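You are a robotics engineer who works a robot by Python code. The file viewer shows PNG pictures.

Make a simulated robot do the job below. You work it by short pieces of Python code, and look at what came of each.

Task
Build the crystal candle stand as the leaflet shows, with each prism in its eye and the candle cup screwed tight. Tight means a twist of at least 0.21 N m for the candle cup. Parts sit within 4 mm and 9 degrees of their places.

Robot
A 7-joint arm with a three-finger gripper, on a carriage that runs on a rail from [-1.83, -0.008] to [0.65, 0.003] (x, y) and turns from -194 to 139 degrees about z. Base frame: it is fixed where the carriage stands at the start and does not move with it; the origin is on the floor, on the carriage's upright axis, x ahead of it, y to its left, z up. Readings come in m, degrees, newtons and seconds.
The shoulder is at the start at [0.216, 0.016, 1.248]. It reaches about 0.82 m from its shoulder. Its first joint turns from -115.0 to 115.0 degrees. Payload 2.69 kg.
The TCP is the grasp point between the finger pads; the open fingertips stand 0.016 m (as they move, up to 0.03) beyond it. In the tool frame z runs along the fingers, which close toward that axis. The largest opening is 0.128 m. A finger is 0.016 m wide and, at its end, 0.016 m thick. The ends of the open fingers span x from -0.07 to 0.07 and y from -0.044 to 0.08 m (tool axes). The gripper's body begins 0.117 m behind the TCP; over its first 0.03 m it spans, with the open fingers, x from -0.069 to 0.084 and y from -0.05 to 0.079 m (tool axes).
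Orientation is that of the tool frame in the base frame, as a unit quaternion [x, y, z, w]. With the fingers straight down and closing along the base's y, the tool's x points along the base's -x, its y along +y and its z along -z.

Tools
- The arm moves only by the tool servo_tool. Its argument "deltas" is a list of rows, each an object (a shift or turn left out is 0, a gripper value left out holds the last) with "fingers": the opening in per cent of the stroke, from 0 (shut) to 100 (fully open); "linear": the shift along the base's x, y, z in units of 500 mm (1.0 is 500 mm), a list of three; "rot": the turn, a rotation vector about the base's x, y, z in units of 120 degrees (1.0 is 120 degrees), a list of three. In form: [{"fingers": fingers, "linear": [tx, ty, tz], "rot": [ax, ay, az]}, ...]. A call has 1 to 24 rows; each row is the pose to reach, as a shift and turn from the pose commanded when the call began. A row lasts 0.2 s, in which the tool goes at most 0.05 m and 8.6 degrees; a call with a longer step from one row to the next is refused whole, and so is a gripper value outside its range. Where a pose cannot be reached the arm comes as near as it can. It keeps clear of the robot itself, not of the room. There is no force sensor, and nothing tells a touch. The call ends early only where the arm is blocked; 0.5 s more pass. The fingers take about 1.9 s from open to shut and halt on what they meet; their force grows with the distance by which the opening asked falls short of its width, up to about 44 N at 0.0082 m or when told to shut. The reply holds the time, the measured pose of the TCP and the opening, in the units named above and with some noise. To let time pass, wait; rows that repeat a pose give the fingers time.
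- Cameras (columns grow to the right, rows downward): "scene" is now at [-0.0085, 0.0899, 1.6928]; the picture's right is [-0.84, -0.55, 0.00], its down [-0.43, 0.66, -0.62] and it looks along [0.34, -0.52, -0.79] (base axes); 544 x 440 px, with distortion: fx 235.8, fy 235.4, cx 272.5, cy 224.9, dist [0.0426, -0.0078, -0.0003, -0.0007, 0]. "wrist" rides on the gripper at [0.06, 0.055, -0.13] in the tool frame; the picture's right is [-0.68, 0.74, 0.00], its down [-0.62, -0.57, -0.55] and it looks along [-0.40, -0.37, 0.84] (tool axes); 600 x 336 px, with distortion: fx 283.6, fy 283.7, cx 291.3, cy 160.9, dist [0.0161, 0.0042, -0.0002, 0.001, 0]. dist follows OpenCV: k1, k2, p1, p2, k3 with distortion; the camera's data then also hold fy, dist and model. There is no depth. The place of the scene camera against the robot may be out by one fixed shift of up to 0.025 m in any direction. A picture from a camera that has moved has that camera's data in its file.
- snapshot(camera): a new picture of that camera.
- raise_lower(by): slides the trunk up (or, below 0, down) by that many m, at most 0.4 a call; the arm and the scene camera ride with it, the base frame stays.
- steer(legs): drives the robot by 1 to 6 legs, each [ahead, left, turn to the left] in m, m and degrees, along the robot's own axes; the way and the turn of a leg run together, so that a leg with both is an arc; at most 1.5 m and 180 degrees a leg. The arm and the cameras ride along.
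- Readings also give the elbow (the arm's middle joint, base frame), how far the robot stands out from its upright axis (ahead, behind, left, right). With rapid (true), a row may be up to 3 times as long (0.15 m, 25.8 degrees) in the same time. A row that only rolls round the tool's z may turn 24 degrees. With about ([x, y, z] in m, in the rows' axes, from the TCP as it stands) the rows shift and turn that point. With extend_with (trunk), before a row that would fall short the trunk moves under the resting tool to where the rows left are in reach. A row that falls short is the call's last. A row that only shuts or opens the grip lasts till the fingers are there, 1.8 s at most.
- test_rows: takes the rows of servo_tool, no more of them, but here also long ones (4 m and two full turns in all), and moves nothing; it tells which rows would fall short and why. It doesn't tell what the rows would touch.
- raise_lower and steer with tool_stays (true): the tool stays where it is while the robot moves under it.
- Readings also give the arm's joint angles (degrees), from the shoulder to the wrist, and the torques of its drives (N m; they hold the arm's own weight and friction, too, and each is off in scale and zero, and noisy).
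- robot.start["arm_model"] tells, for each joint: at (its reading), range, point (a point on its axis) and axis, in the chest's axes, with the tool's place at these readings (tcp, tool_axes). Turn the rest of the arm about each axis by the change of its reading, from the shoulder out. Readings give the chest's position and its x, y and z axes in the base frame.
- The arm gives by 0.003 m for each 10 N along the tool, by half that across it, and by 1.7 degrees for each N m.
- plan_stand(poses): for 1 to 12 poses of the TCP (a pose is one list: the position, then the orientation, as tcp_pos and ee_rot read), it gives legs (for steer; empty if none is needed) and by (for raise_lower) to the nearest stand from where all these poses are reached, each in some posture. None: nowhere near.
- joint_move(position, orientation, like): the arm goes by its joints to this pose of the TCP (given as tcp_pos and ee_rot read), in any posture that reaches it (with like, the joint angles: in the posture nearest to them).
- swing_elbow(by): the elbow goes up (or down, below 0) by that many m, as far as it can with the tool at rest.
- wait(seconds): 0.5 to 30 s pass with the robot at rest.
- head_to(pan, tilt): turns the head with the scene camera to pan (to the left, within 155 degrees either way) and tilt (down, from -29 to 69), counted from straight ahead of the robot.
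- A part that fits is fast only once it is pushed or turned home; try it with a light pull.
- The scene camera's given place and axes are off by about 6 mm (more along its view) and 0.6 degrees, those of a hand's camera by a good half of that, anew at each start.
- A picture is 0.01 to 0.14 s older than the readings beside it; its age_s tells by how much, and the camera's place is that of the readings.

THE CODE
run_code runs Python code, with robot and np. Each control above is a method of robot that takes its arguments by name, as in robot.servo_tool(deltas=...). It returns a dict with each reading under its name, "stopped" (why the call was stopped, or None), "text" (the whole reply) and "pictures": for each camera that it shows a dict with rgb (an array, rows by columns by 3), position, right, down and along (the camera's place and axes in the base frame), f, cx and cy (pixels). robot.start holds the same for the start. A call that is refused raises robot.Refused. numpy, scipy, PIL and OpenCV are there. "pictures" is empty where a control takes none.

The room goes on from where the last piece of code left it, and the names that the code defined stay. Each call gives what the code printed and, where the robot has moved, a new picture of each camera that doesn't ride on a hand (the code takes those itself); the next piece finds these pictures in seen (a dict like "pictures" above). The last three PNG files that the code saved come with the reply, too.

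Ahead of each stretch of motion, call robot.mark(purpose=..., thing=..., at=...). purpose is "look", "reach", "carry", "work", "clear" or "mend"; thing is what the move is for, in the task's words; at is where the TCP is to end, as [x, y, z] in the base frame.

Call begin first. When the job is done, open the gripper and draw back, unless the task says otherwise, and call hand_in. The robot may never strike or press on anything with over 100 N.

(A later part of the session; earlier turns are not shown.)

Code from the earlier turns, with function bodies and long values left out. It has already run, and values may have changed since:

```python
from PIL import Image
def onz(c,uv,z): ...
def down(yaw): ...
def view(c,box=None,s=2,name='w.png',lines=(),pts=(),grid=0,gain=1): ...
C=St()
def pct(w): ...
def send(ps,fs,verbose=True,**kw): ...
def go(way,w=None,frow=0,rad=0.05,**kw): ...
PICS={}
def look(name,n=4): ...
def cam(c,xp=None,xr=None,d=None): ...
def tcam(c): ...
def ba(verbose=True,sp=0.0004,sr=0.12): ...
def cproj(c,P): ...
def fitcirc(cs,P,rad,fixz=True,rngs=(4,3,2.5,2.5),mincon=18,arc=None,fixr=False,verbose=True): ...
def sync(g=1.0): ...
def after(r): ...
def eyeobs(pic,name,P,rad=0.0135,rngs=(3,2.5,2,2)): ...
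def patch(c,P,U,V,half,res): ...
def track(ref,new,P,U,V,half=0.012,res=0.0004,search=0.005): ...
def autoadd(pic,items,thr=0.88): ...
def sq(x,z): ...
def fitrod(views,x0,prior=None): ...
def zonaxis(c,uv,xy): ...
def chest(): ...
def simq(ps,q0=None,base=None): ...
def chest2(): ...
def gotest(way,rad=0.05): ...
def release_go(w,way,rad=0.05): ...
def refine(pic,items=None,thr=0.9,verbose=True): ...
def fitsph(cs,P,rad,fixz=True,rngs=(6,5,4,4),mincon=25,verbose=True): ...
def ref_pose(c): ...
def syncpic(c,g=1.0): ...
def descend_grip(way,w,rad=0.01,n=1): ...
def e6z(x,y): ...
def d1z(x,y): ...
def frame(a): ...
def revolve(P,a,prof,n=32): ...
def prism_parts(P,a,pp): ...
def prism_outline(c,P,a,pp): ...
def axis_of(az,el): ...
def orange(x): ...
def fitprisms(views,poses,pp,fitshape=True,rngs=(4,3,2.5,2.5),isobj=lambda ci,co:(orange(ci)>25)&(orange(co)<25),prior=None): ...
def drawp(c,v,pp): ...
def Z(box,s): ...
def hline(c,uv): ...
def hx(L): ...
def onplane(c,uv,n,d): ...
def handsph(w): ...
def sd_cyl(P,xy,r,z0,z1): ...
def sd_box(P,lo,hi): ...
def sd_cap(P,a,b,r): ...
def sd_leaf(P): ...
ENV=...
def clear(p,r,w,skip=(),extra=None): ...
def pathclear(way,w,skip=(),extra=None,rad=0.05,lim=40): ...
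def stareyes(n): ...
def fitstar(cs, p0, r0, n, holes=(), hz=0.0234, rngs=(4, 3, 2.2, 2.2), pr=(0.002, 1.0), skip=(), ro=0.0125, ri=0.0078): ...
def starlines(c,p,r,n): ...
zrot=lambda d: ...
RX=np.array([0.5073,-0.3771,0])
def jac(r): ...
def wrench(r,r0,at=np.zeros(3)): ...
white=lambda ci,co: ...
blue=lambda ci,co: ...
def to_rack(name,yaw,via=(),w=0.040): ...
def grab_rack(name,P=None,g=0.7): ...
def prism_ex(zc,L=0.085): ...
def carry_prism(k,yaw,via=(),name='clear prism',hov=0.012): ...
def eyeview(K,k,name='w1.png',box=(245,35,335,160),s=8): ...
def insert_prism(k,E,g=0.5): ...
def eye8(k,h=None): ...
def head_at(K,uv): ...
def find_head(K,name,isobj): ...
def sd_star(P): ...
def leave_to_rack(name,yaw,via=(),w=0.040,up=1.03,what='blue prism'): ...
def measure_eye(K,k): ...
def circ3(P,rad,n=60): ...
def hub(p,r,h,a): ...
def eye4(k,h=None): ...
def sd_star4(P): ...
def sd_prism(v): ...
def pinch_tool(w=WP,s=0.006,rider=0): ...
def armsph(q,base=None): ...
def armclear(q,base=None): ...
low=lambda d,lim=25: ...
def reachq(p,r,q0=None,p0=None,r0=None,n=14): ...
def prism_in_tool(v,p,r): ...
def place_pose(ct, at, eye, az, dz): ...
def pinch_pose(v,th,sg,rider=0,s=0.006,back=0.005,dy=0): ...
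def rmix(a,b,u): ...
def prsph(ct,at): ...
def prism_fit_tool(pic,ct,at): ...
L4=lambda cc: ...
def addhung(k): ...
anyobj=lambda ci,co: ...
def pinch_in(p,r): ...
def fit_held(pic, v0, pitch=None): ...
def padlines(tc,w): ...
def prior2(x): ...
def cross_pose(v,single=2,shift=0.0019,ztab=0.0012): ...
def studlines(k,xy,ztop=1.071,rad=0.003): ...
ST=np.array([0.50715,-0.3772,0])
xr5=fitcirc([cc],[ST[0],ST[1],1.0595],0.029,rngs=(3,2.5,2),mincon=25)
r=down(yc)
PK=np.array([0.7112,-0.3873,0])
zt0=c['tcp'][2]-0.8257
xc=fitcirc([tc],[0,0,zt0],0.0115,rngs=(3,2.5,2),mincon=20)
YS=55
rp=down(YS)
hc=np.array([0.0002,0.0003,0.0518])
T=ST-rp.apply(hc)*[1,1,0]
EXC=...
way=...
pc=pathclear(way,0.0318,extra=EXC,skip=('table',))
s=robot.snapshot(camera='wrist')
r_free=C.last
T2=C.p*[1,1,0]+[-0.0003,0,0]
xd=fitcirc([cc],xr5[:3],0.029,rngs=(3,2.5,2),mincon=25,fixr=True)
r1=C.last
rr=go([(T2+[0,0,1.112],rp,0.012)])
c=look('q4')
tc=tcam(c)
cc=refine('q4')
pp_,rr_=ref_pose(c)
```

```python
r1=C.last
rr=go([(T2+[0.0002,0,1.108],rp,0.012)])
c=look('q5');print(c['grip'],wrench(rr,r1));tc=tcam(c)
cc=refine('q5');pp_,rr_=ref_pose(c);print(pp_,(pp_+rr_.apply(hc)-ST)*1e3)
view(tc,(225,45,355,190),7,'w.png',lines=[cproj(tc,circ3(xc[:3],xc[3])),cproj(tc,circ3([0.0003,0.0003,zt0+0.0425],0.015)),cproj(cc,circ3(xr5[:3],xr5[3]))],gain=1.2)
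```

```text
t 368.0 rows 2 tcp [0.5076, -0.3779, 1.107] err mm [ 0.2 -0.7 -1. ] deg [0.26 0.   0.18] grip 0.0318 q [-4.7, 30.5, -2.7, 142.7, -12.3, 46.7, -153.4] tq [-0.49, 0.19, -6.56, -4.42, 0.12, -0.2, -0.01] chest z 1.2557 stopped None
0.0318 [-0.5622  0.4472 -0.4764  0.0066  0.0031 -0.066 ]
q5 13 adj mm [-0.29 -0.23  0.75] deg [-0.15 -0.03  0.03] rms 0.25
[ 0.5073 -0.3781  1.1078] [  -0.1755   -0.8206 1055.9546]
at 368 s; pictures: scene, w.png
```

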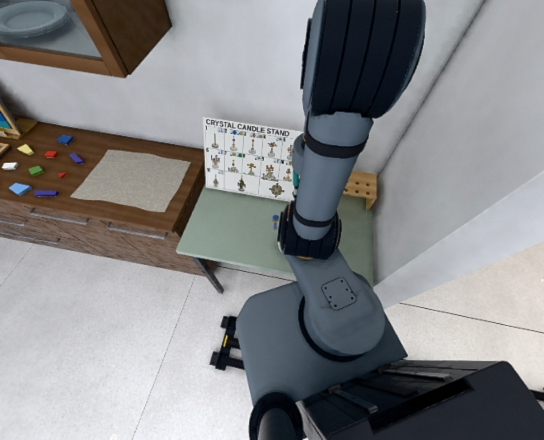

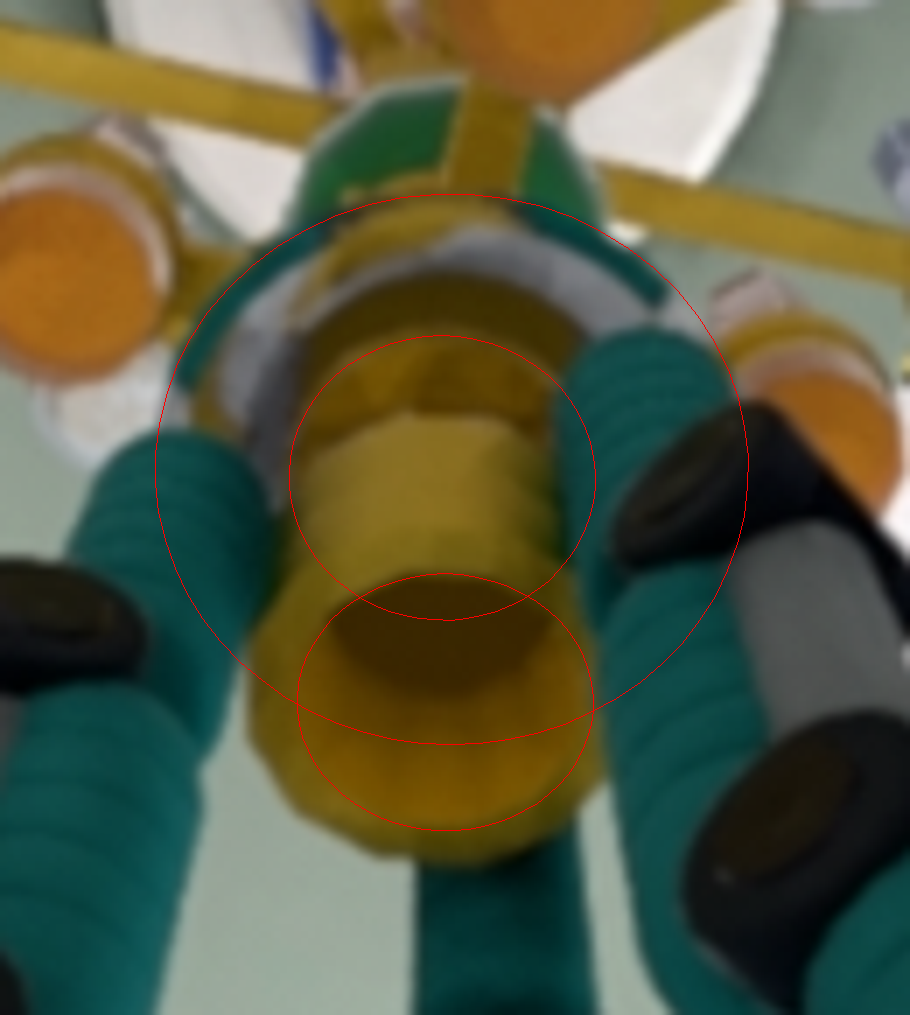

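```python
def cupshift(a,b,box=(258,140,312,172)):
    import cv2
    A=PICS[a]['rgb'][box[1]:box[3],box[0]:box[2]].astype(np.float32).sum(2);B=PICS[b]['rgb'][box[1]:box[3],box[0]:box[2]].astype(np.float32).sum(2)
    M=np.eye(2,3,dtype=np.float32)
    try:
        cc_,M=cv2.findTransformECC(A,B,M,cv2.MOTION_TRANSLATION,(3,100,1e-6),None,1);return M[:,2].round(2),round(cc_,3)
    except Exception as e: return None
print([cupshift('q2',n) for n in ('q3','q4','q5')])
r1=C.last
rr=go([(T2+[0.0002,0.0002,1.105],rp,0.01)])
c=look('q6');print(c['grip'],wrench(rr,r1),wrench(rr,r_free),cupshift('q2','q6'));tc=tcam(c)
cc=refine('q6');pp_,rr_=ref_pose(c);print(pp_,(pp_+rr_.apply(hc)-ST)*1e3)
view(tc,(225,45,355,190),7,'w.png',lines=[cproj(tc,circ3(xc[:3],xc[3])),cproj(tc,circ3([0.0003,0.0003,zt0+0.0425],0.015)),cproj(cc,circ3(xr5[:3],xr5[3]))],gain=1.2)
```

```text
[(array([-0.01, -0.03], dtype=float32), 1.0), (array([-0.01, -0.03], dtype=float32), 1.0), (array([ 0.08, -0.36], dtype=float32), 0.996)]
t 368.7 rows 2 tcp [0.5076, -0.3779, 1.1069] err mm [ 0.2 -0.9  1.9] deg [0.2  0.11 0.13] grip 0.0318 q [-4.8, 30.4, -2.5, 142.7, -12.2, 46.4, -153.1] tq [0.56, 0.08, -3.98, -2.75, -0.01, -0.24, 0.0] chest z 1.2575 stopped None
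0.0318 [ 0.822   0.1928 10.9943 -0.0055  0.0029  0.0126] [-0.5981  1.6336 14.0214 -0.0009  0.0128 -0.0479] (array([ 0.04, -0.32], dtype=float32), 0.996)
q6 13 adj mm [-0.18 -0.2   0.89] deg [-0.2  -0.11  0.04] rms 0.23
[ 0.5074 -0.3781  1.1078] [  -0.0876   -0.8943 1055.9926]
at 369 s; pictures: scene, w.png
```

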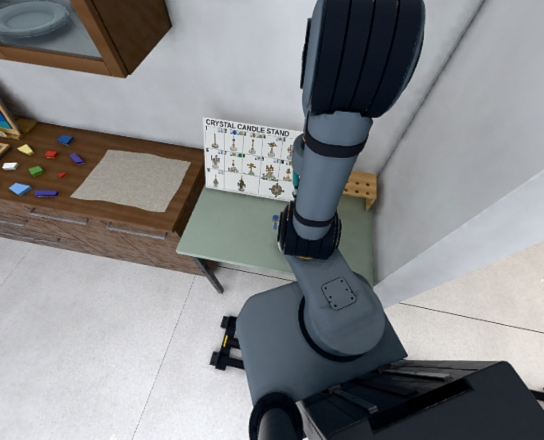

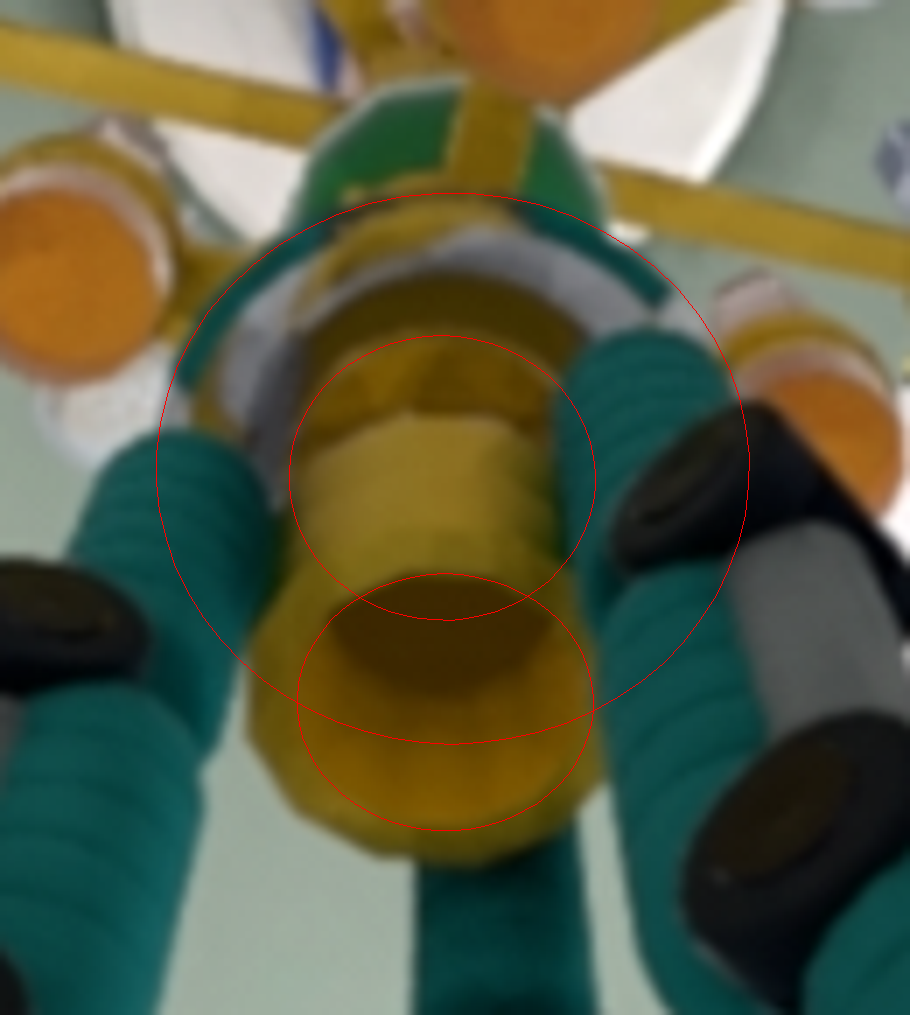

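```python
C.yaw=YS;C.ax=C.p+C.r.apply(hc)*[1,1,0];LOG=[]
def turn(deg,z,step=15,hold=0):
    n=max(1,int(np.ceil(abs(deg)/step)));y0=C.yaw;z0=C.p[2];ps=[]
    for u in np.arange(1,n+1)/n:
        rr=down(y0-deg*u);p=C.ax*[1,1,0]-rr.apply(hc)*[1,1,0]+[0,0,z0+(z-z0)*u];ps.append((p,rr))
    ps+=[ps[-1]]*hold
    r=send(ps,[C.f]*len(ps));C.yaw=y0-deg
    return r
def heading8(k):
    # heading of the big star from its blue heads
    out=[]
    for j in range(4):
        e=np.r_[RX[:2]+0.0842*np.array([np.cos(j*np.pi/2),np.sin(j*np.pi/2)]),0.957];u,w_=cproj(k,e)
        if not(12<u<588 and 12<w_<324): continue
        Y,X=np.mgrid[0:336,0:600];im=k['rgb'].astype(float);m=(np.hypot(X-u,Y-w_)<26)&(im[...,2]>im[...,0]+45)&(im[...,2]>im[...,1]+25)
        if m.sum()<150: continue
        q=onz(k,(X[m].mean(),Y[m].mean()),0.957);out.append((j,int(m.sum()),round(float((np.degrees(np.arctan2(q[1]-RX[1],q[0]-RX[0]))-90*j+180)%360-180),1)))
    return out
def check(name,show=True):
    c=look(name);cc=refine(name,verbose=False);pp_,rr_=ref_pose(c);r=C.last
    print(name,'yaw',C.yaw,'z cmd',C.p[2].round(4),'z meas',c['tcp'][2],'z ref',pp_[2].round(4),'n',len(c.get('ob',[])),'tq7',r['joint torques'][6],'grip',c['grip'],'shift',cupshift('q6',name),'star',heading8(cc))
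    if show: view(cc,(150,0,450,200),4,'w.png',gain=1.2)
    return c
print(heading8(cam('q6')),heading8(cam('p5')))
robot.mark(purpose='work',thing='candle cup',at=[T[0],T[1],1.104])
turn(90,1.1052,step=13);check('r0');
```

```text
[(1, 272, 1.0), (3, 360, -1.1)] [(0, 264, 0.9), (2, 306, -0.6)]
t 370.5 rows 7 tcp [0.5081, -0.3772, 1.108] err mm [1.1 0.2 2.8] deg [-0.29  0.21  0.34] grip 0.0318 q [-18.5, 51.8, 1.7, 137.7, -12.4, 46.8, -71.1] tq [-0.25, 0.22, -5.55, -3.32, 0.04, 0.03, 0.06] chest z 1.2573 stopped None
r0 yaw -35 z cmd 1.1052 z meas 1.108 z ref 1.1081 n 8 tq7 0.06 grip 0.0318 shift (array([-2.34, -9.09], dtype=float32), 0.659) star [(0, 299, 0.8), (2, 374, -0.9)]
at 371 s; pictures: scene, w.png
```

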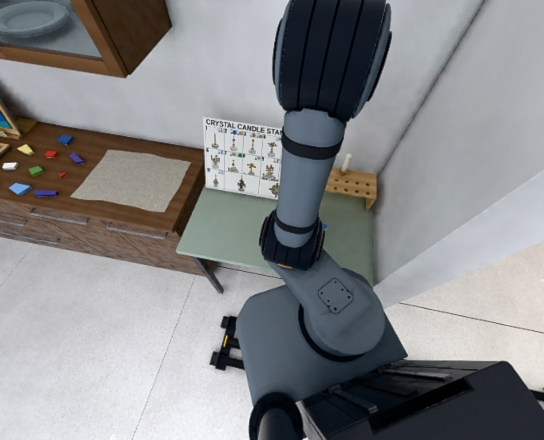

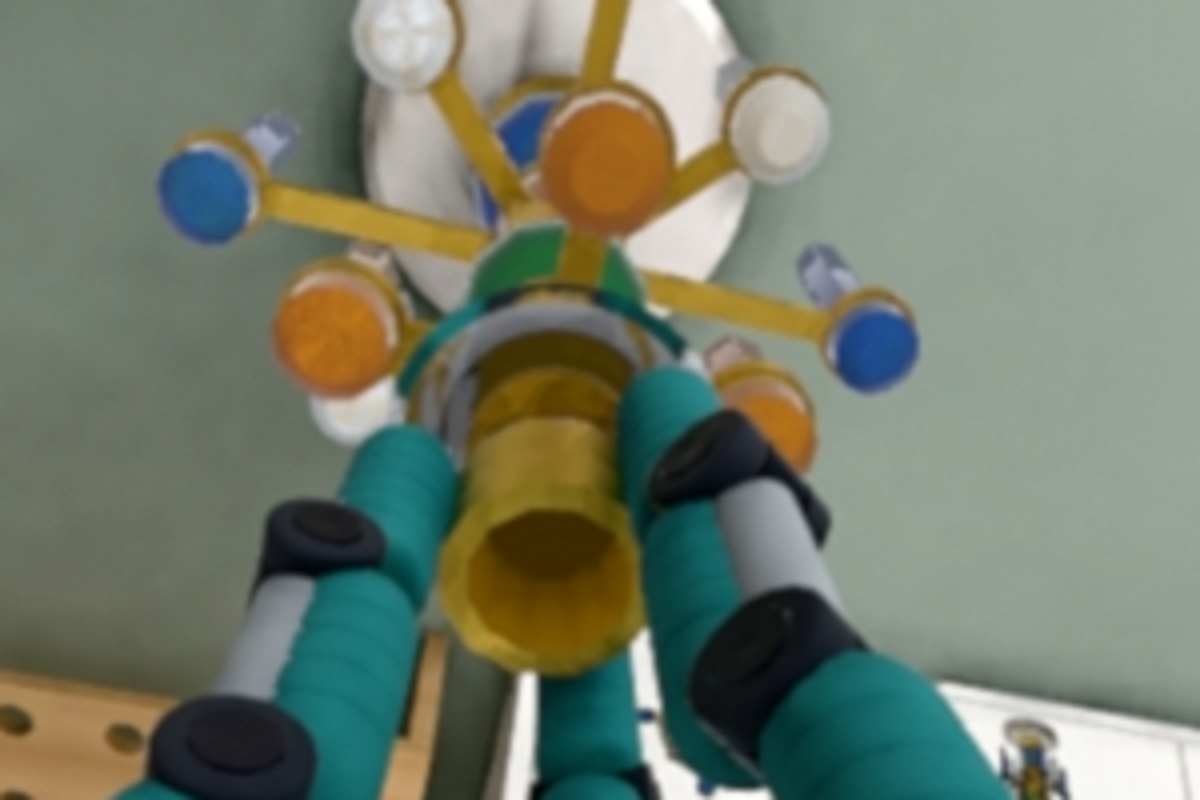

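```python
for i,(d,z) in enumerate(((70,1.105),(70,1.1048))):
    r=turn(d,z,step=14);c=check('r%d'%(i+1))
    if abs(r['joint torques'][6])>0.13: break
```

```text
t 371.9 rows 5 tcp [0.5078, -0.3773, 1.1076] err mm [ 1.1 -0.2  2.6] deg [0.   0.   0.21] grip 0.0318 q [-25.5, 61.7, 4.9, 133.8, -12.6, 48.0, -4.3] tq [-0.25, 0.01, -6.38, -3.81, 0.08, -0.02, 0.06] chest z 1.2573 stopped None
r1 yaw -105 z cmd 1.105 z meas 1.1076 z ref 1.1078 n 6 tq7 0.06 grip 0.0318 shift (array([0.5 , 0.48], dtype=float32), 0.862) star [(1, 465, -0.5), (3, 229, 0.8)]
t 373.3 rows 5 tcp [0.507, -0.3772, 1.1076] err mm [ 0.2 -0.5  2.8] deg [-0.35  0.1   0.27] grip 0.0318 q [-31.6, 69.5, 7.2, 130.7, -12.8, 48.8, 63.9] tq [-0.36, 0.59, -6.5, -2.93, -0.09, 0.35, 0.03] chest z 1.2563 stopped None
r2 no features
r2 yaw -175 z cmd 1.1048 z meas 1.1076 z ref 1.1076 n 0 tq7 0.03 grip 0.0318 shift (array([0.97, 1.39], dtype=float32), 0.886) star [(1, 187, -1.6), (3, 446, -0.3)]
at 373 s; pictures: scene, w.png
```

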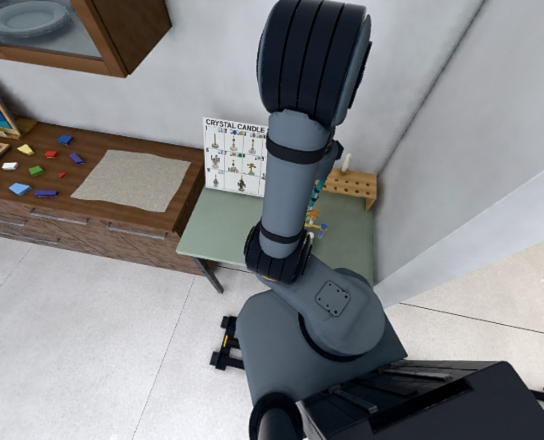

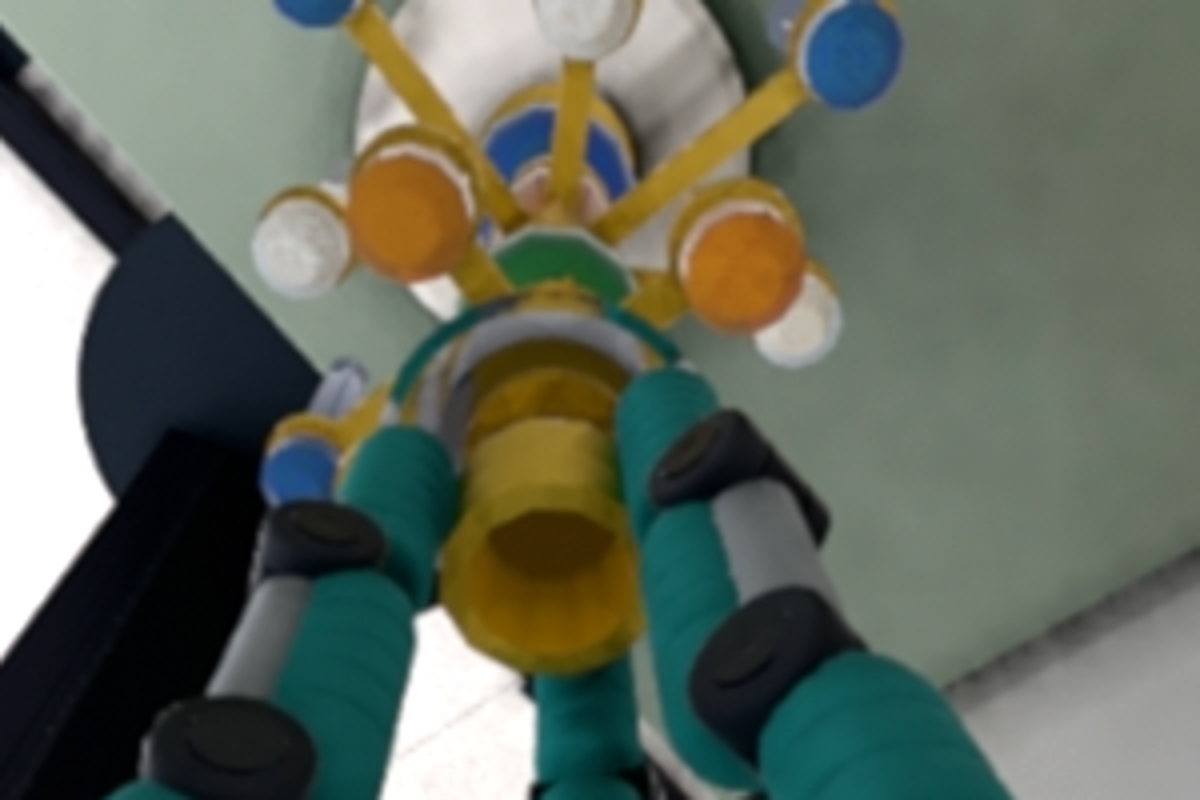

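```python
ims=[]
for n in ('q4','q5','q6','r0','r1','r2'):
    tc=tcam(n)
    ims.append(view(tc,(235,62,345,178),5,None,gain=1.3,lines=[cproj(tc,circ3(xc[:3],xc[3])),cproj(tc,circ3([0.0002,0.0003,0.0482],0.029))]))
im=Image.new('RGB',(1650,1160))
for i,m in enumerate(ims): im.paste(m,(i%3*550,i//3*580))
im.save('w0.png')
def colprof(n,u0=284,u1=293): return PICS[n]['rgb'][:,u0:u1].astype(float).mean(1)
import matplotlib
```

```text
Traceback (most recent call last):
  File "code187", line 10, in <module>
    import matplotlib
ModuleNotFoundError: No module named 'matplotlib'
at 373 s; pictures: w0.png
```

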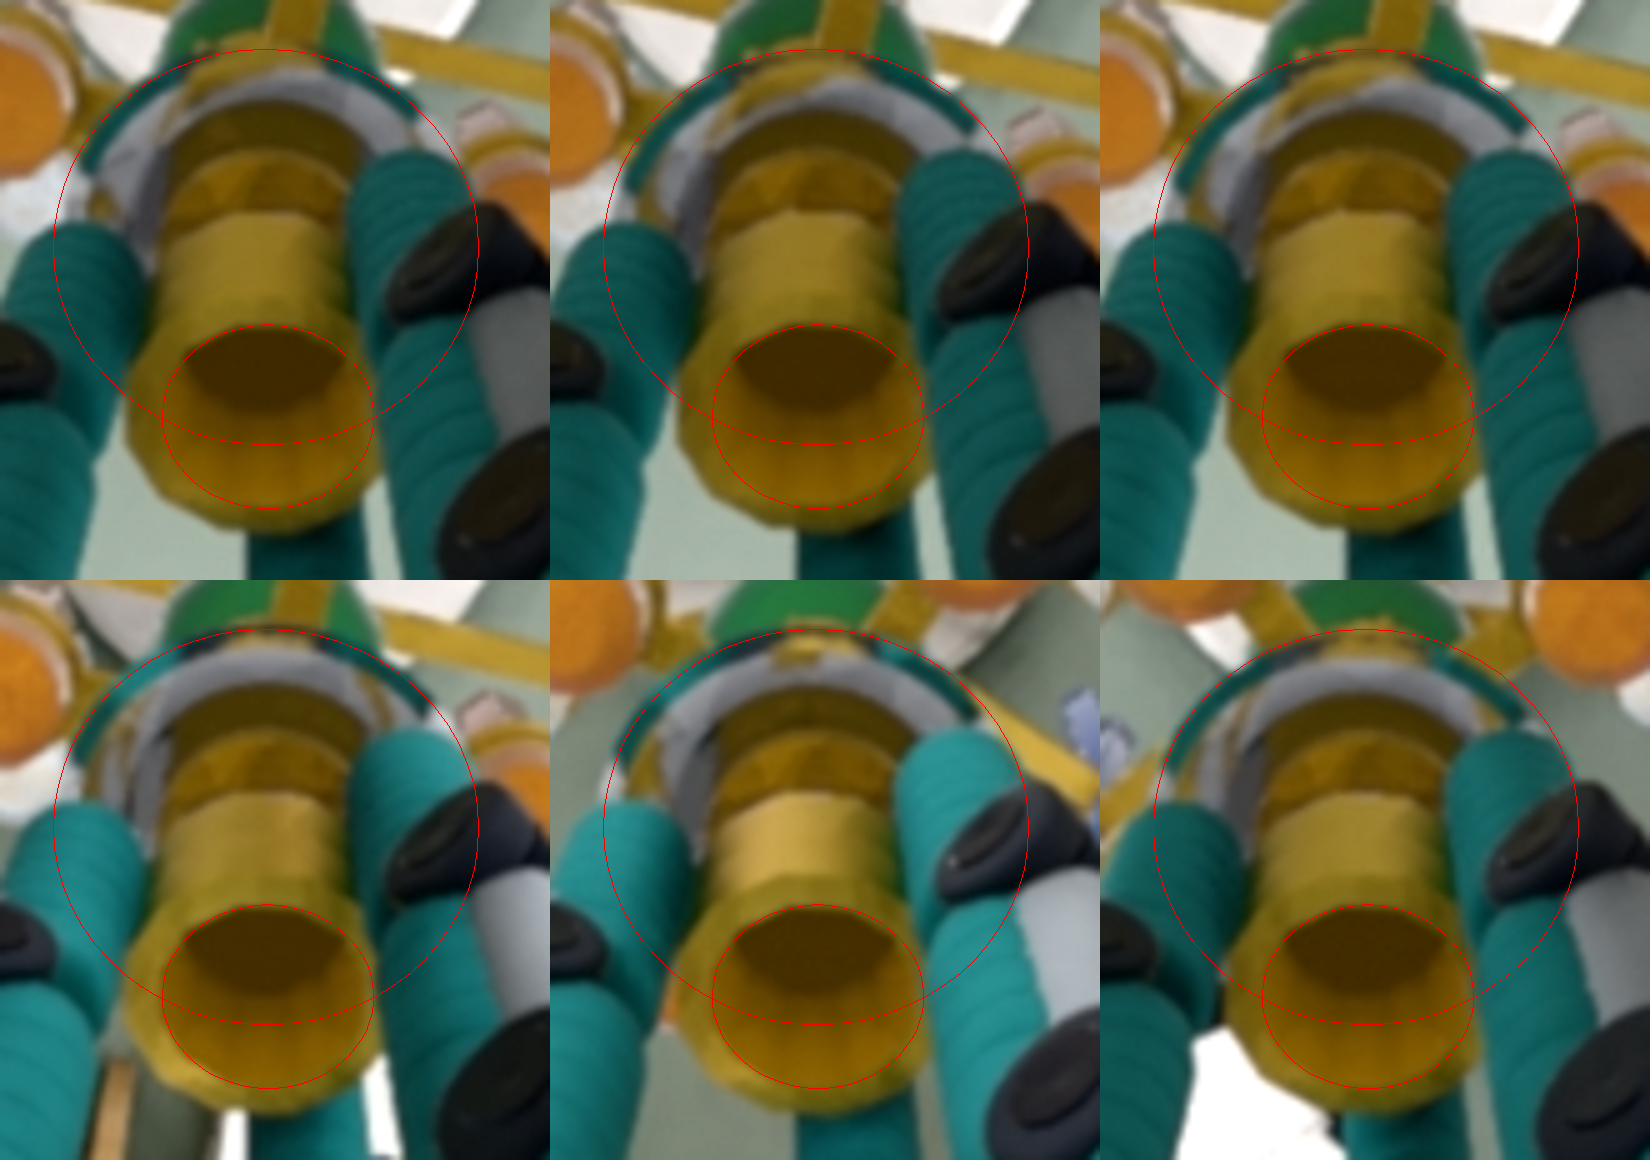

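```python
for i,(d,z) in enumerate(((52,1.1046),(52,1.1044))):
    r=turn(d,z,step=13);c=check('r%d'%(i+3))
    if abs(r['joint torques'][6])>0.13: break
```

```text
t 374.5 rows 4 tcp [0.5072, -0.3771, 1.1075] err mm [ 0.1 -0.5  2.9] deg [-0.11  0.05  0.23] grip 0.0318 q [-35.4, 73.9, 9.0, 128.3, -13.1, 49.6, 115.2] tq [-0.1, 0.14, -7.15, -3.61, -0.01, -0.03, 0.06] chest z 1.2563 stopped None
r3 no features
r3 yaw -227 z cmd 1.1046 z meas 1.1075 z ref 1.1075 n 0 tq7 0.06 grip 0.0318 shift (array([-0.42,  0.14], dtype=float32), 0.838) star [(0, 328, -0.2), (2, 315, 0.3)]
t 375.7 rows 4 tcp [0.5075, -0.3771, 1.1073] err mm [ 0.1 -0.3  2.9] deg [-0.22  0.26 -0.08] grip 0.0318 q [-38.7, 77.5, 10.4, 126.3, -13.4, 50.2, 166.9] tq [-0.04, 0.14, -7.25, -3.92, -0.01, -0.02, 0.06] chest z 1.2563 stopped None
r4 yaw -279 z cmd 1.1044 z meas 1.1073 z ref 1.1073 n 2 tq7 0.06 grip 0.0318 shift (array([-0.53,  0.13], dtype=float32), 0.952) star [(3, 451, -1.1)]
at 376 s; pictures: scene, w.png
```

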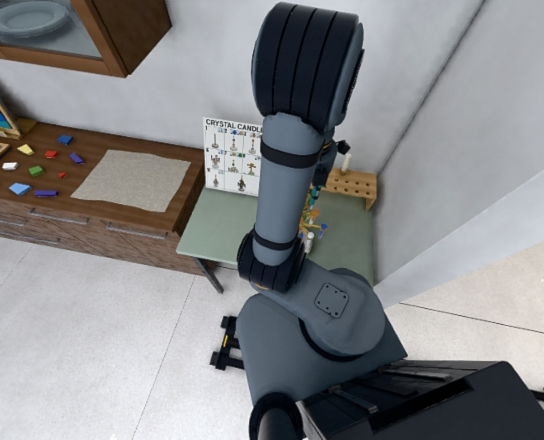

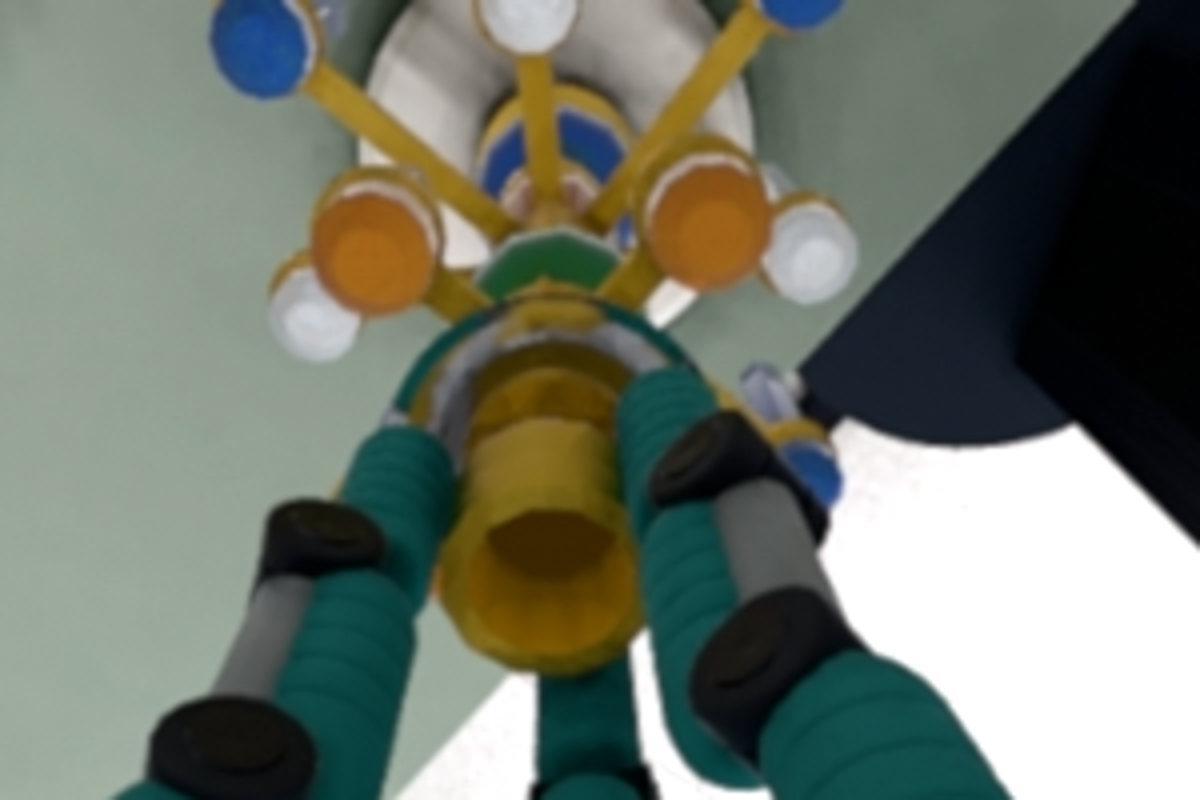

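```python
def rewind(deg,zg,wg=0.0288):
    p=C.ax*[1,1,0]+[0,0,zg];y0=C.yaw;n=int(np.ceil(deg/23.))
    us=np.r_[0.4,np.arange(1.4,n+0.5),n+0.8]/(n+0.8)
    ps=[(p,down(y0))]*2+[(p,down(y0+deg*u)) for u in us];fs=[pct(0.045)]*len(ps)
    pe=C.ax*[1,1,0]-down(y0+deg).apply(hc)*[1,1,0]+[0,0,zg]
    ps+=[(pe,down(y0+deg))]*3;fs+=[pct(0.045),pct(wg),pct(wg)]
    r=send(ps,fs);C.yaw=y0+deg;return r
rewind(330,1.1068)
c=check('s0')
tc=tcam(c);xs=fitcirc([tc],xc[:3],0.0118,rngs=(2.5,2),mincon=15)
for n in ('q6','r0','r4'): fitcirc([tcam(n)],xc[:3],0.0118,rngs=(2.5,2),mincon=15)
```

```text
t 381.0 rows 22 tcp [0.5071, -0.3772, 1.1074] err mm [-0.3 -0.2  0.6] deg [-0.05  0.1   0.18] grip 0.0318 q [-6.7, 33.7, -2.0, 142.5, -12.2, 45.8, -150.3] tq [0.0, -0.21, -5.98, -4.11, 0.01, 0.14, 0.0] chest z 1.2566 stopped None
s0 yaw 51 z cmd 1.1068 z meas 1.1074 z ref 1.1075 n 13 tq7 0.0 grip 0.0318 shift (array([-0.14,  1.06], dtype=float32), 0.995) star [(1, 279, 0.8), (3, 344, -1.1)]
circle [-0.0007 -0.      0.0065] dia mm 23.8 rms 0.33 n 48
circle [-0.0003  0.0004  0.0065] dia mm 23.8 rms 0.27 n 54
circle [-0.0003  0.0001  0.0065] dia mm 23.7 rms 0.31 n 70
circle [-0.0004  0.0001  0.0065] dia mm 23.8 rms 0.26 n 61
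at 381 s; pictures: scene, w.png
```

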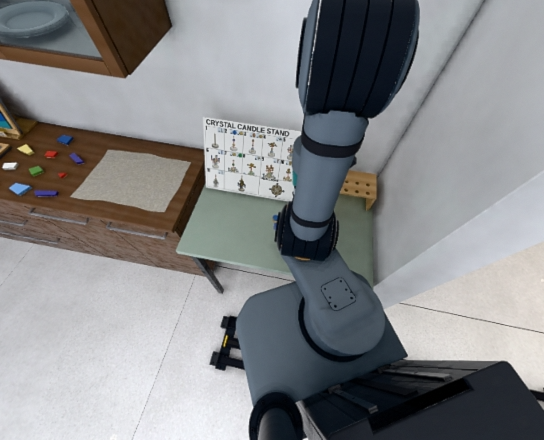

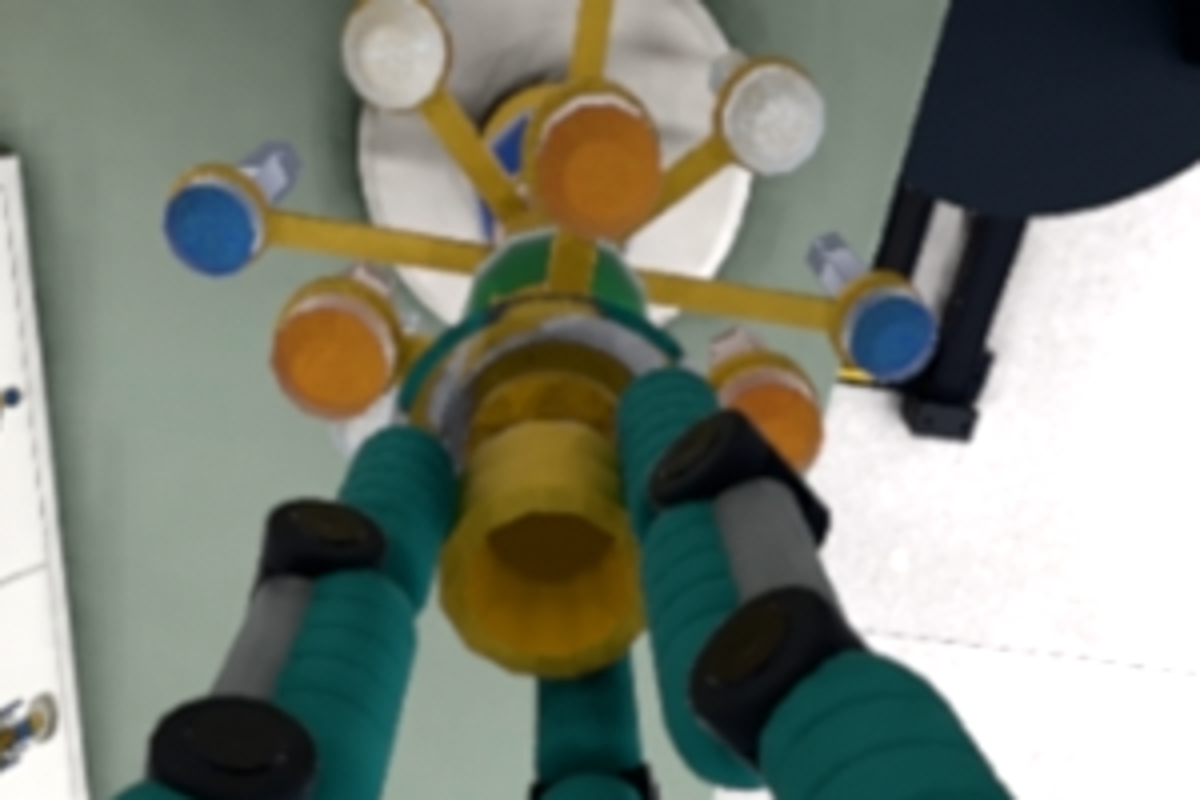

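```python
r1=C.last
rr=go([(C.p+[0,0,0.003],C.r,0.01)])
c=check('s1');print(wrench(rr,r1));fitcirc([tcam('s1')],xc[:3],0.0118,rngs=(2.5,2),mincon=15);print(cupshift('s0','s1'))
```

```text
t 381.6 rows 2 tcp [0.5071, -0.3772, 1.1075] err mm [-0.3 -0.2 -2.3] deg [-0.05  0.1   0.18] grip 0.0318 q [-6.7, 33.7, -2.1, 142.6, -12.2, 45.9, -150.4] tq [0.4, -0.26, -8.23, -6.05, -0.04, 0.28, 0.0] chest z 1.2561 stopped None
s1 yaw 51 z cmd 1.1098 z meas 1.1075 z ref 1.1076 n 14 tq7 0.0 grip 0.0318 shift (array([-0.15,  1.04], dtype=float32), 0.995) star [(1, 287, 0.9), (3, 305, -0.7)]
[  0.3208  -0.5978 -12.2663  -0.002    0.0019   0.0017]
circle [-0.0006 -0.      0.0065] dia mm 23.8 rms 0.34 n 47
(array([-0.01,  0.02], dtype=float32), 1.0)
at 382 s; pictures: scene, w.png
```

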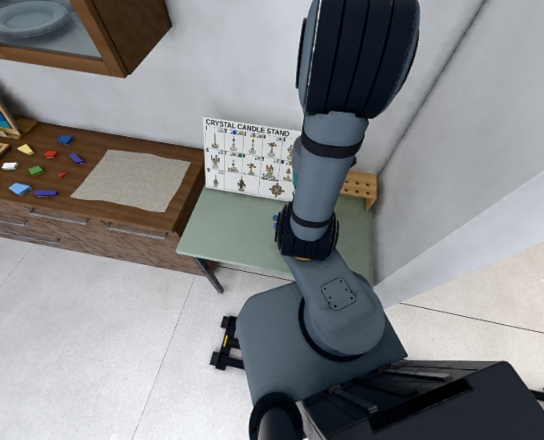

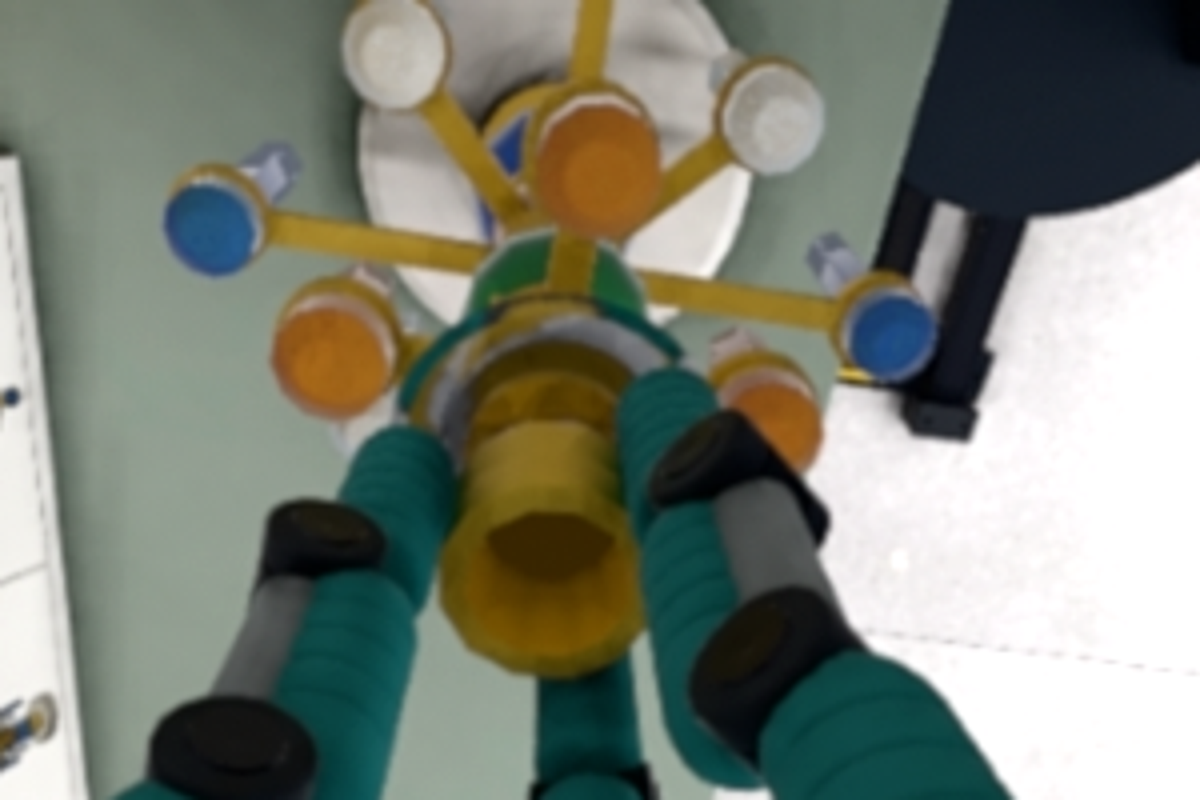

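```python
def rundown(k0,yend=-279,seg=41.25):
    i=0
    while C.yaw>yend+1:
        zt=C.last['tcp_pos'][2]-0.0022
        r=turn(min(seg,C.yaw-yend),zt,step=15);c=check('%s%d'%(k0,i));i+=1
        hs=[h for _,n,h in heading8(cam(c))]
        if abs(r['joint torques'][6])>0.115 or (hs and abs(np.mean(hs))>2.5): print('twist rises');return False
    return True
rundown('t')
```

```text
t 382.8 rows 3 tcp [0.5073, -0.3772, 1.1073] err mm [0.  0.1 2. ] deg [ 0.09  0.24 -0.23] grip 0.0318 q [-12.0, 42.2, -0.1, 140.5, -12.3, 46.2, -112.1] tq [-0.26, 0.26, -5.68, -4.37, -0.02, -0.14, 0.04] chest z 1.2571 stopped None
t0 yaw 9.75 z cmd 1.1053 z meas 1.1073 z ref 1.1073 n 10 tq7 0.04 grip 0.0318 shift (array([-0.21,  0.93], dtype=float32), 0.966) star [(1, 360, -0.1), (3, 188, -0.7)]
t 383.7 rows 3 tcp [0.5074, -0.3773, 1.1072] err mm [0.3 0.1 2.1] deg [ 0.11 -0.03  0.07] grip 0.0318 q [-16.9, 49.6, 1.7, 138.3, -12.3, 46.8, -73.8] tq [-0.35, 0.33, -6.14, -3.93, 0.05, 0.03, 0.02] chest z 1.257 stopped None
t1 yaw -31.5 z cmd 1.1051 z meas 1.1072 z ref 1.1069 n 10 tq7 0.02 grip 0.0318 shift (array([-2.3 , -7.93], dtype=float32), 0.715) star [(0, 285, 0.6), (2, 388, -0.7)]
t 384.6 rows 3 tcp [0.5074, -0.3774, 1.1071] err mm [ 0.6 -0.1  2.1] deg [ 0.18 -0.14 -0.  ] grip 0.0318 q [-21.4, 56.2, 3.4, 136.1, -12.2, 47.3, -35.0] tq [-0.33, 0.5, -6.25, -3.94, -0.06, 0.08, 0.03] chest z 1.257 stopped None
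t2 yaw -72.75 z cmd 1.105 z meas 1.1071 z ref 1.107 n 11 tq7 0.03 grip 0.0318 shift (array([0.6 , 0.75], dtype=float32), 0.834) star [(0, 400, 0.5), (2, 284, -0.9)]
t 385.5 rows 3 tcp [0.5073, -0.3776, 1.107] err mm [ 0.6 -0.5  2.1] deg [ 0.03 -0.25 -0.08] grip 0.0318 q [-25.5, 61.9, 4.9, 134.1, -12.2, 47.7, 4.6] tq [-0.19, 0.52, -6.5, -3.24, -0.26, 0.28, 0.04] chest z 1.257 stopped None
t3 yaw -114.0 z cmd 1.1049 z meas 1.107 z ref 1.107 n 3 tq7 0.04 grip 0.0318 shift (array([0.37, 1.06], dtype=float32), 0.892) star [(1, 421, -0.1), (3, 278, -0.3)]
t 386.5 rows 3 tcp [0.5072, -0.3776, 1.1068] err mm [ 0.5 -0.8  2. ] deg [-0.2  -0.16 -0.04] grip 0.0318 q [-29.2, 66.8, 6.3, 132.2, -12.2, 47.9, 44.5] tq [-0.21, 0.65, -6.83, -3.65, -0.17, 0.41, 0.07] chest z 1.257 stopped None
t4 yaw -155.25 z cmd 1.1048 z meas 1.1068 z ref 1.1069 n 3 tq7 0.07 grip 0.0318 shift (array([0.12, 1.11], dtype=float32), 0.944) star [(1, 282, -1.1), (3, 385, -0.0)]
t 387.4 rows 3 tcp [0.507, -0.3776, 1.1066] err mm [ 0.1 -0.9  2. ] deg [-0.26 -0.19 -0.05] grip 0.0318 q [-32.5, 70.8, 7.8, 130.3, -12.4, 48.5, 84.9] tq [-0.26, 0.63, -7.16, -3.56, -0.28, 0.43, 0.02] chest z 1.257 stopped None
t5 no features
t5 yaw -196.5 z cmd 1.1046 z meas 1.1066 z ref 1.1066 n 0 tq7 0.02 grip 0.0318 shift (array([-15.9 , -15.66], dtype=float32), 0.202) star [(0, 332, 0.5), (2, 192, -0.5)]
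t 388.3 rows 3 tcp [0.507, -0.3777, 1.1065] err mm [-0.2 -1.   2.1] deg [ 0.16  0.05 -0.15] grip 0.0318 q [-35.4, 73.9, 9.4, 128.0, -13.1, 49.7, 126.1] tq [-0.93, -0.2, -8.52, -3.66, 0.16, 0.15, 0.07] chest z 1.257 stopped None
t6 no features
t6 yaw -237.75 z cmd 1.1044 z meas 1.1065 z ref 1.1065 n 0 tq7 0.07 grip 0.0318 shift (array([-0.08,  1.24], dtype=float32), 0.981) star [(0, 289, -0.3), (2, 335, 0.1)]
t 389.3 rows 3 tcp [0.507, -0.3781, 1.1065] err mm [-0.4 -1.3  2.2] deg [ 0.09  0.07 -0.01] grip 0.0318 q [-38.2, 77.0, 10.4, 126.6, -13.3, 50.0, 166.8] tq [-1.37, -0.2, -7.61, -3.88, 0.32, 0.46, 0.07] chest z 1.257 stopped None
t7 yaw -279.0 z cmd 1.1043 z meas 1.1065 z ref 1.1065 n 2 tq7 0.07 grip 0.0318 shift (array([-0.64,  0.67], dtype=float32), 0.952) star [(3, 455, -1.1)]
at 389 s; pictures: scene, w.png
```

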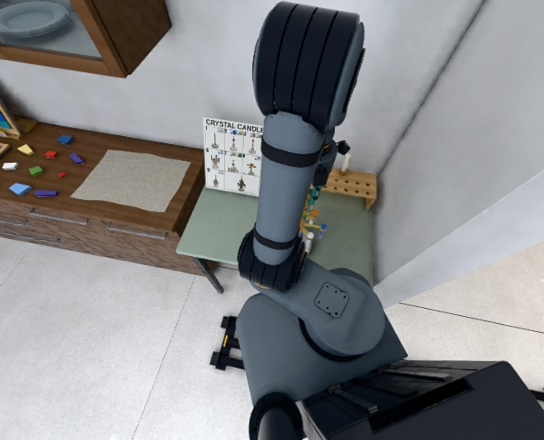

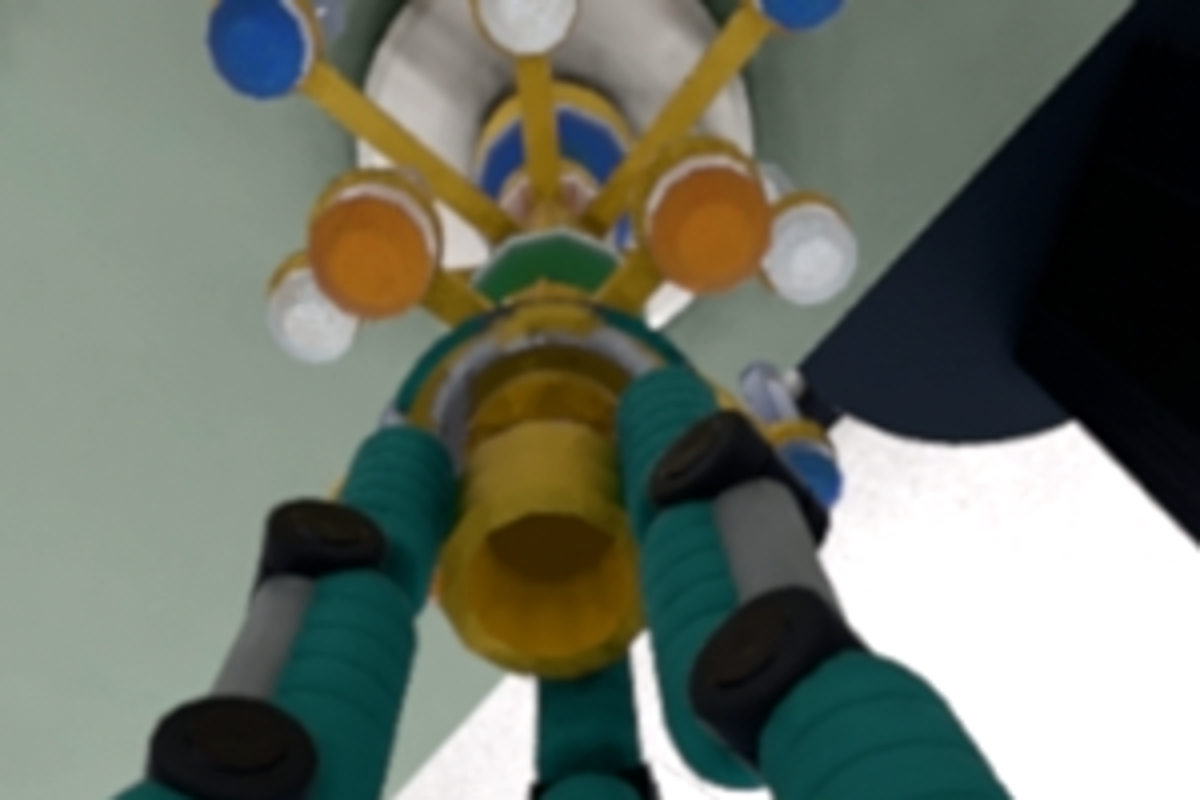

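```python
hc=np.array([0,0,0.0518]);C.ax=np.array([0.5072,-0.3774,0])
rewind(330,1.1055);c=check('u_',show=False)
rundown('u',seg=33)
```

```text
t 394.6 rows 22 tcp [0.5087, -0.3773, 1.1055] err mm [1.5 0.1 0. ] deg [0.05 0.15 0.29] grip 0.0321 q [-7.2, 34.4, -1.6, 142.4, -12.2, 45.6, -150.3] tq [-0.03, -0.07, -6.27, -4.18, -0.02, 0.03, 0.02] chest z 1.2571 stopped None
u_ yaw 51.0 z cmd 1.1055 z meas 1.1055 z ref 1.106 n 14 tq7 0.02 grip 0.0321 shift (array([0.11, 0.22], dtype=float32), 0.993) star [(1, 268, 0.8), (3, 306, -0.5)]
t 395.6 rows 3 tcp [0.5083, -0.3773, 1.1054] err mm [1.1 0.1 2.1] deg [-0.45 -0.07  0.06] grip 0.0316 q [-11.3, 41.2, -0.3, 141.1, -11.8, 45.4, -120.2] tq [-0.31, -0.05, -4.14, -2.95, 0.0, 0.13, 0.04] chest z 1.2572 stopped None
u0 yaw 18.0 z cmd 1.1033 z meas 1.1054 z ref 1.1057 n 14 tq7 0.04 grip 0.0316 shift (array([0.1, 0.5], dtype=float32), 0.981) star [(1, 323, -0.3), (3, 222, -0.3)]
t 396.6 rows 3 tcp [0.5076, -0.3777, 1.1056] err mm [ 0.4 -0.3  2.4] deg [-0.01 -0.11  0.41] grip 0.0316 q [-15.1, 47.2, 1.2, 139.2, -11.9, 46.1, -90.0] tq [-0.23, 0.39, -5.04, -3.31, 0.06, 0.04, 0.04] chest z 1.2571 stopped None
u1 yaw -15.0 z cmd 1.1032 z meas 1.1056 z ref 1.1057 n 12 tq7 0.04 grip 0.0316 shift (array([0.35, 0.79], dtype=float32), 0.915) star [(0, 212, 1.0), (2, 447, -0.6)]
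t 397.5 rows 3 tcp [0.5076, -0.3776, 1.1055] err mm [ 0.4 -0.2  2.1] deg [-0.1   0.05  0.1 ] grip 0.0316 q [-19.1, 52.8, 2.6, 137.5, -12.1, 46.4, -58.3] tq [-1.77, -0.13, -5.63, -3.46, 0.2, 0.18, 0.07] chest z 1.2571 stopped None
u2 yaw -48.0 z cmd 1.1034 z meas 1.1055 z ref 1.1056 n 14 tq7 0.07 grip 0.0316 shift (array([-1.95, -6.81], dtype=float32), 0.741) star [(0, 316, 0.5), (2, 330, -0.9)]
t 398.4 rows 3 tcp [0.5076, -0.3775, 1.1054] err mm [ 0.4 -0.1  2.1] deg [-0.09  0.07  0.33] grip 0.0316 q [-22.7, 57.8, 4.0, 135.7, -12.3, 46.8, -26.9] tq [-1.25, 0.21, -6.12, -3.35, 0.33, 0.09, 0.08] chest z 1.2571 stopped None
u3 yaw -81.0 z cmd 1.1033 z meas 1.1054 z ref 1.1054 n 12 tq7 0.08 grip 0.0316 shift (array([0.73, 0.88], dtype=float32), 0.845) star [(0, 441, 0.3), (2, 266, -1.0)]
t 399.3 rows 3 tcp [0.5076, -0.3774, 1.1052] err mm [0.4 0.  2. ] deg [0.   0.   0.33] grip 0.0316 q [-25.8, 62.1, 5.3, 134.0, -12.4, 47.4, 4.7] tq [-0.74, 0.49, -6.12, -3.48, -0.01, 0.05, 0.03] chest z 1.2571 stopped None
u4 yaw -114.0 z cmd 1.1032 z meas 1.1052 z ref 1.1053 n 3 tq7 0.03 grip 0.0316 shift (array([0.59, 0.97], dtype=float32), 0.921) star [(1, 418, -0.5), (3, 275, 0.1)]
t 400.3 rows 3 tcp [0.5076, -0.3773, 1.1051] err mm [0.4 0.1 2.1] deg [ 0.03 -0.11 -0.01] grip 0.0316 q [-28.8, 66.0, 6.6, 132.3, -12.4, 47.9, 36.7] tq [-0.3, 0.41, -6.62, -3.48, -0.01, -0.12, 0.08] chest z 1.2571 stopped None
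u5 yaw -147.0 z cmd 1.103 z meas 1.1051 z ref 1.1053 n 3 tq7 0.08 grip 0.0316 shift (array([0.28, 1.08], dtype=float32), 0.937) star [(1, 302, -1.0), (3, 353, 0.1)]
t 401.3 rows 3 tcp [0.5079, -0.3766, 1.1065] err mm [0.7 0.8 3.6] deg [-0.11 -0.23  0.11] grip 0.0316 q [-31.4, 69.5, 7.6, 131.0, -12.2, 48.1, 68.6] tq [-0.46, 0.46, -6.4, -3.73, 0.07, -0.08, 0.01] chest z 1.2571 stopped None
u6 no features
u6 yaw -180.0 z cmd 1.1029 z meas 1.1065 z ref 1.1065 n 0 tq7 0.01 grip 0.0316 shift (array([5.27, 4.24], dtype=float32), 0.856) star []
t 402.2 rows 3 tcp [0.5082, -0.3767, 1.1063] err mm [1.  0.7 2. ] deg [-0.11  0.03  0.01] grip 0.0316 q [-34.2, 72.4, 8.7, 129.4, -12.9, 48.6, 101.8] tq [-0.32, 0.24, -8.7, -4.25, -0.03, 0.02, 0.07] chest z 1.257 stopped None
u7 no features
u7 yaw -213.0 z cmd 1.1043 z meas 1.1063 z ref 1.1063 n 0 tq7 0.07 grip 0.0316 shift (array([-16.9 ,  -6.48], dtype=float32), 0.498) star [(0, 340, 0.3), (2, 253, -1.0)]
t 403.1 rows 3 tcp [0.5082, -0.3769, 1.1063] err mm [1.  0.5 2.2] deg [-0.03  0.16  0.08] grip 0.0316 q [-36.4, 74.9, 9.8, 127.9, -13.1, 49.2, 134.4] tq [-0.89, 0.4, -8.79, -4.58, 0.06, 0.08, 0.03] chest z 1.2571 stopped None
u8 no features
u8 yaw -246.0 z cmd 1.1041 z meas 1.1063 z ref 1.1063 n 0 tq7 0.03 grip 0.0316 shift (array([0.34, 1.03], dtype=float32), 0.978) star [(0, 182, 1.3), (2, 348, -1.0)]
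t 404.0 rows 3 tcp [0.5082, -0.377, 1.1062] err mm [1.  0.4 2.1] deg [0.01 0.16 0.08] grip 0.0316 q [-38.4, 77.1, 10.7, 126.5, -13.3, 49.8, 166.9] tq [-0.63, 0.2, -8.83, -4.57, 0.03, 0.08, 0.04] chest z 1.2571 stopped None
u9 yaw -279.0 z cmd 1.1041 z meas 1.1062 z ref 1.1061 n 2 tq7 0.04 grip 0.0316 shift (array([-0.29,  0.42], dtype=float32), 0.926) star []
at 404 s; pictures: scene, w.png
```

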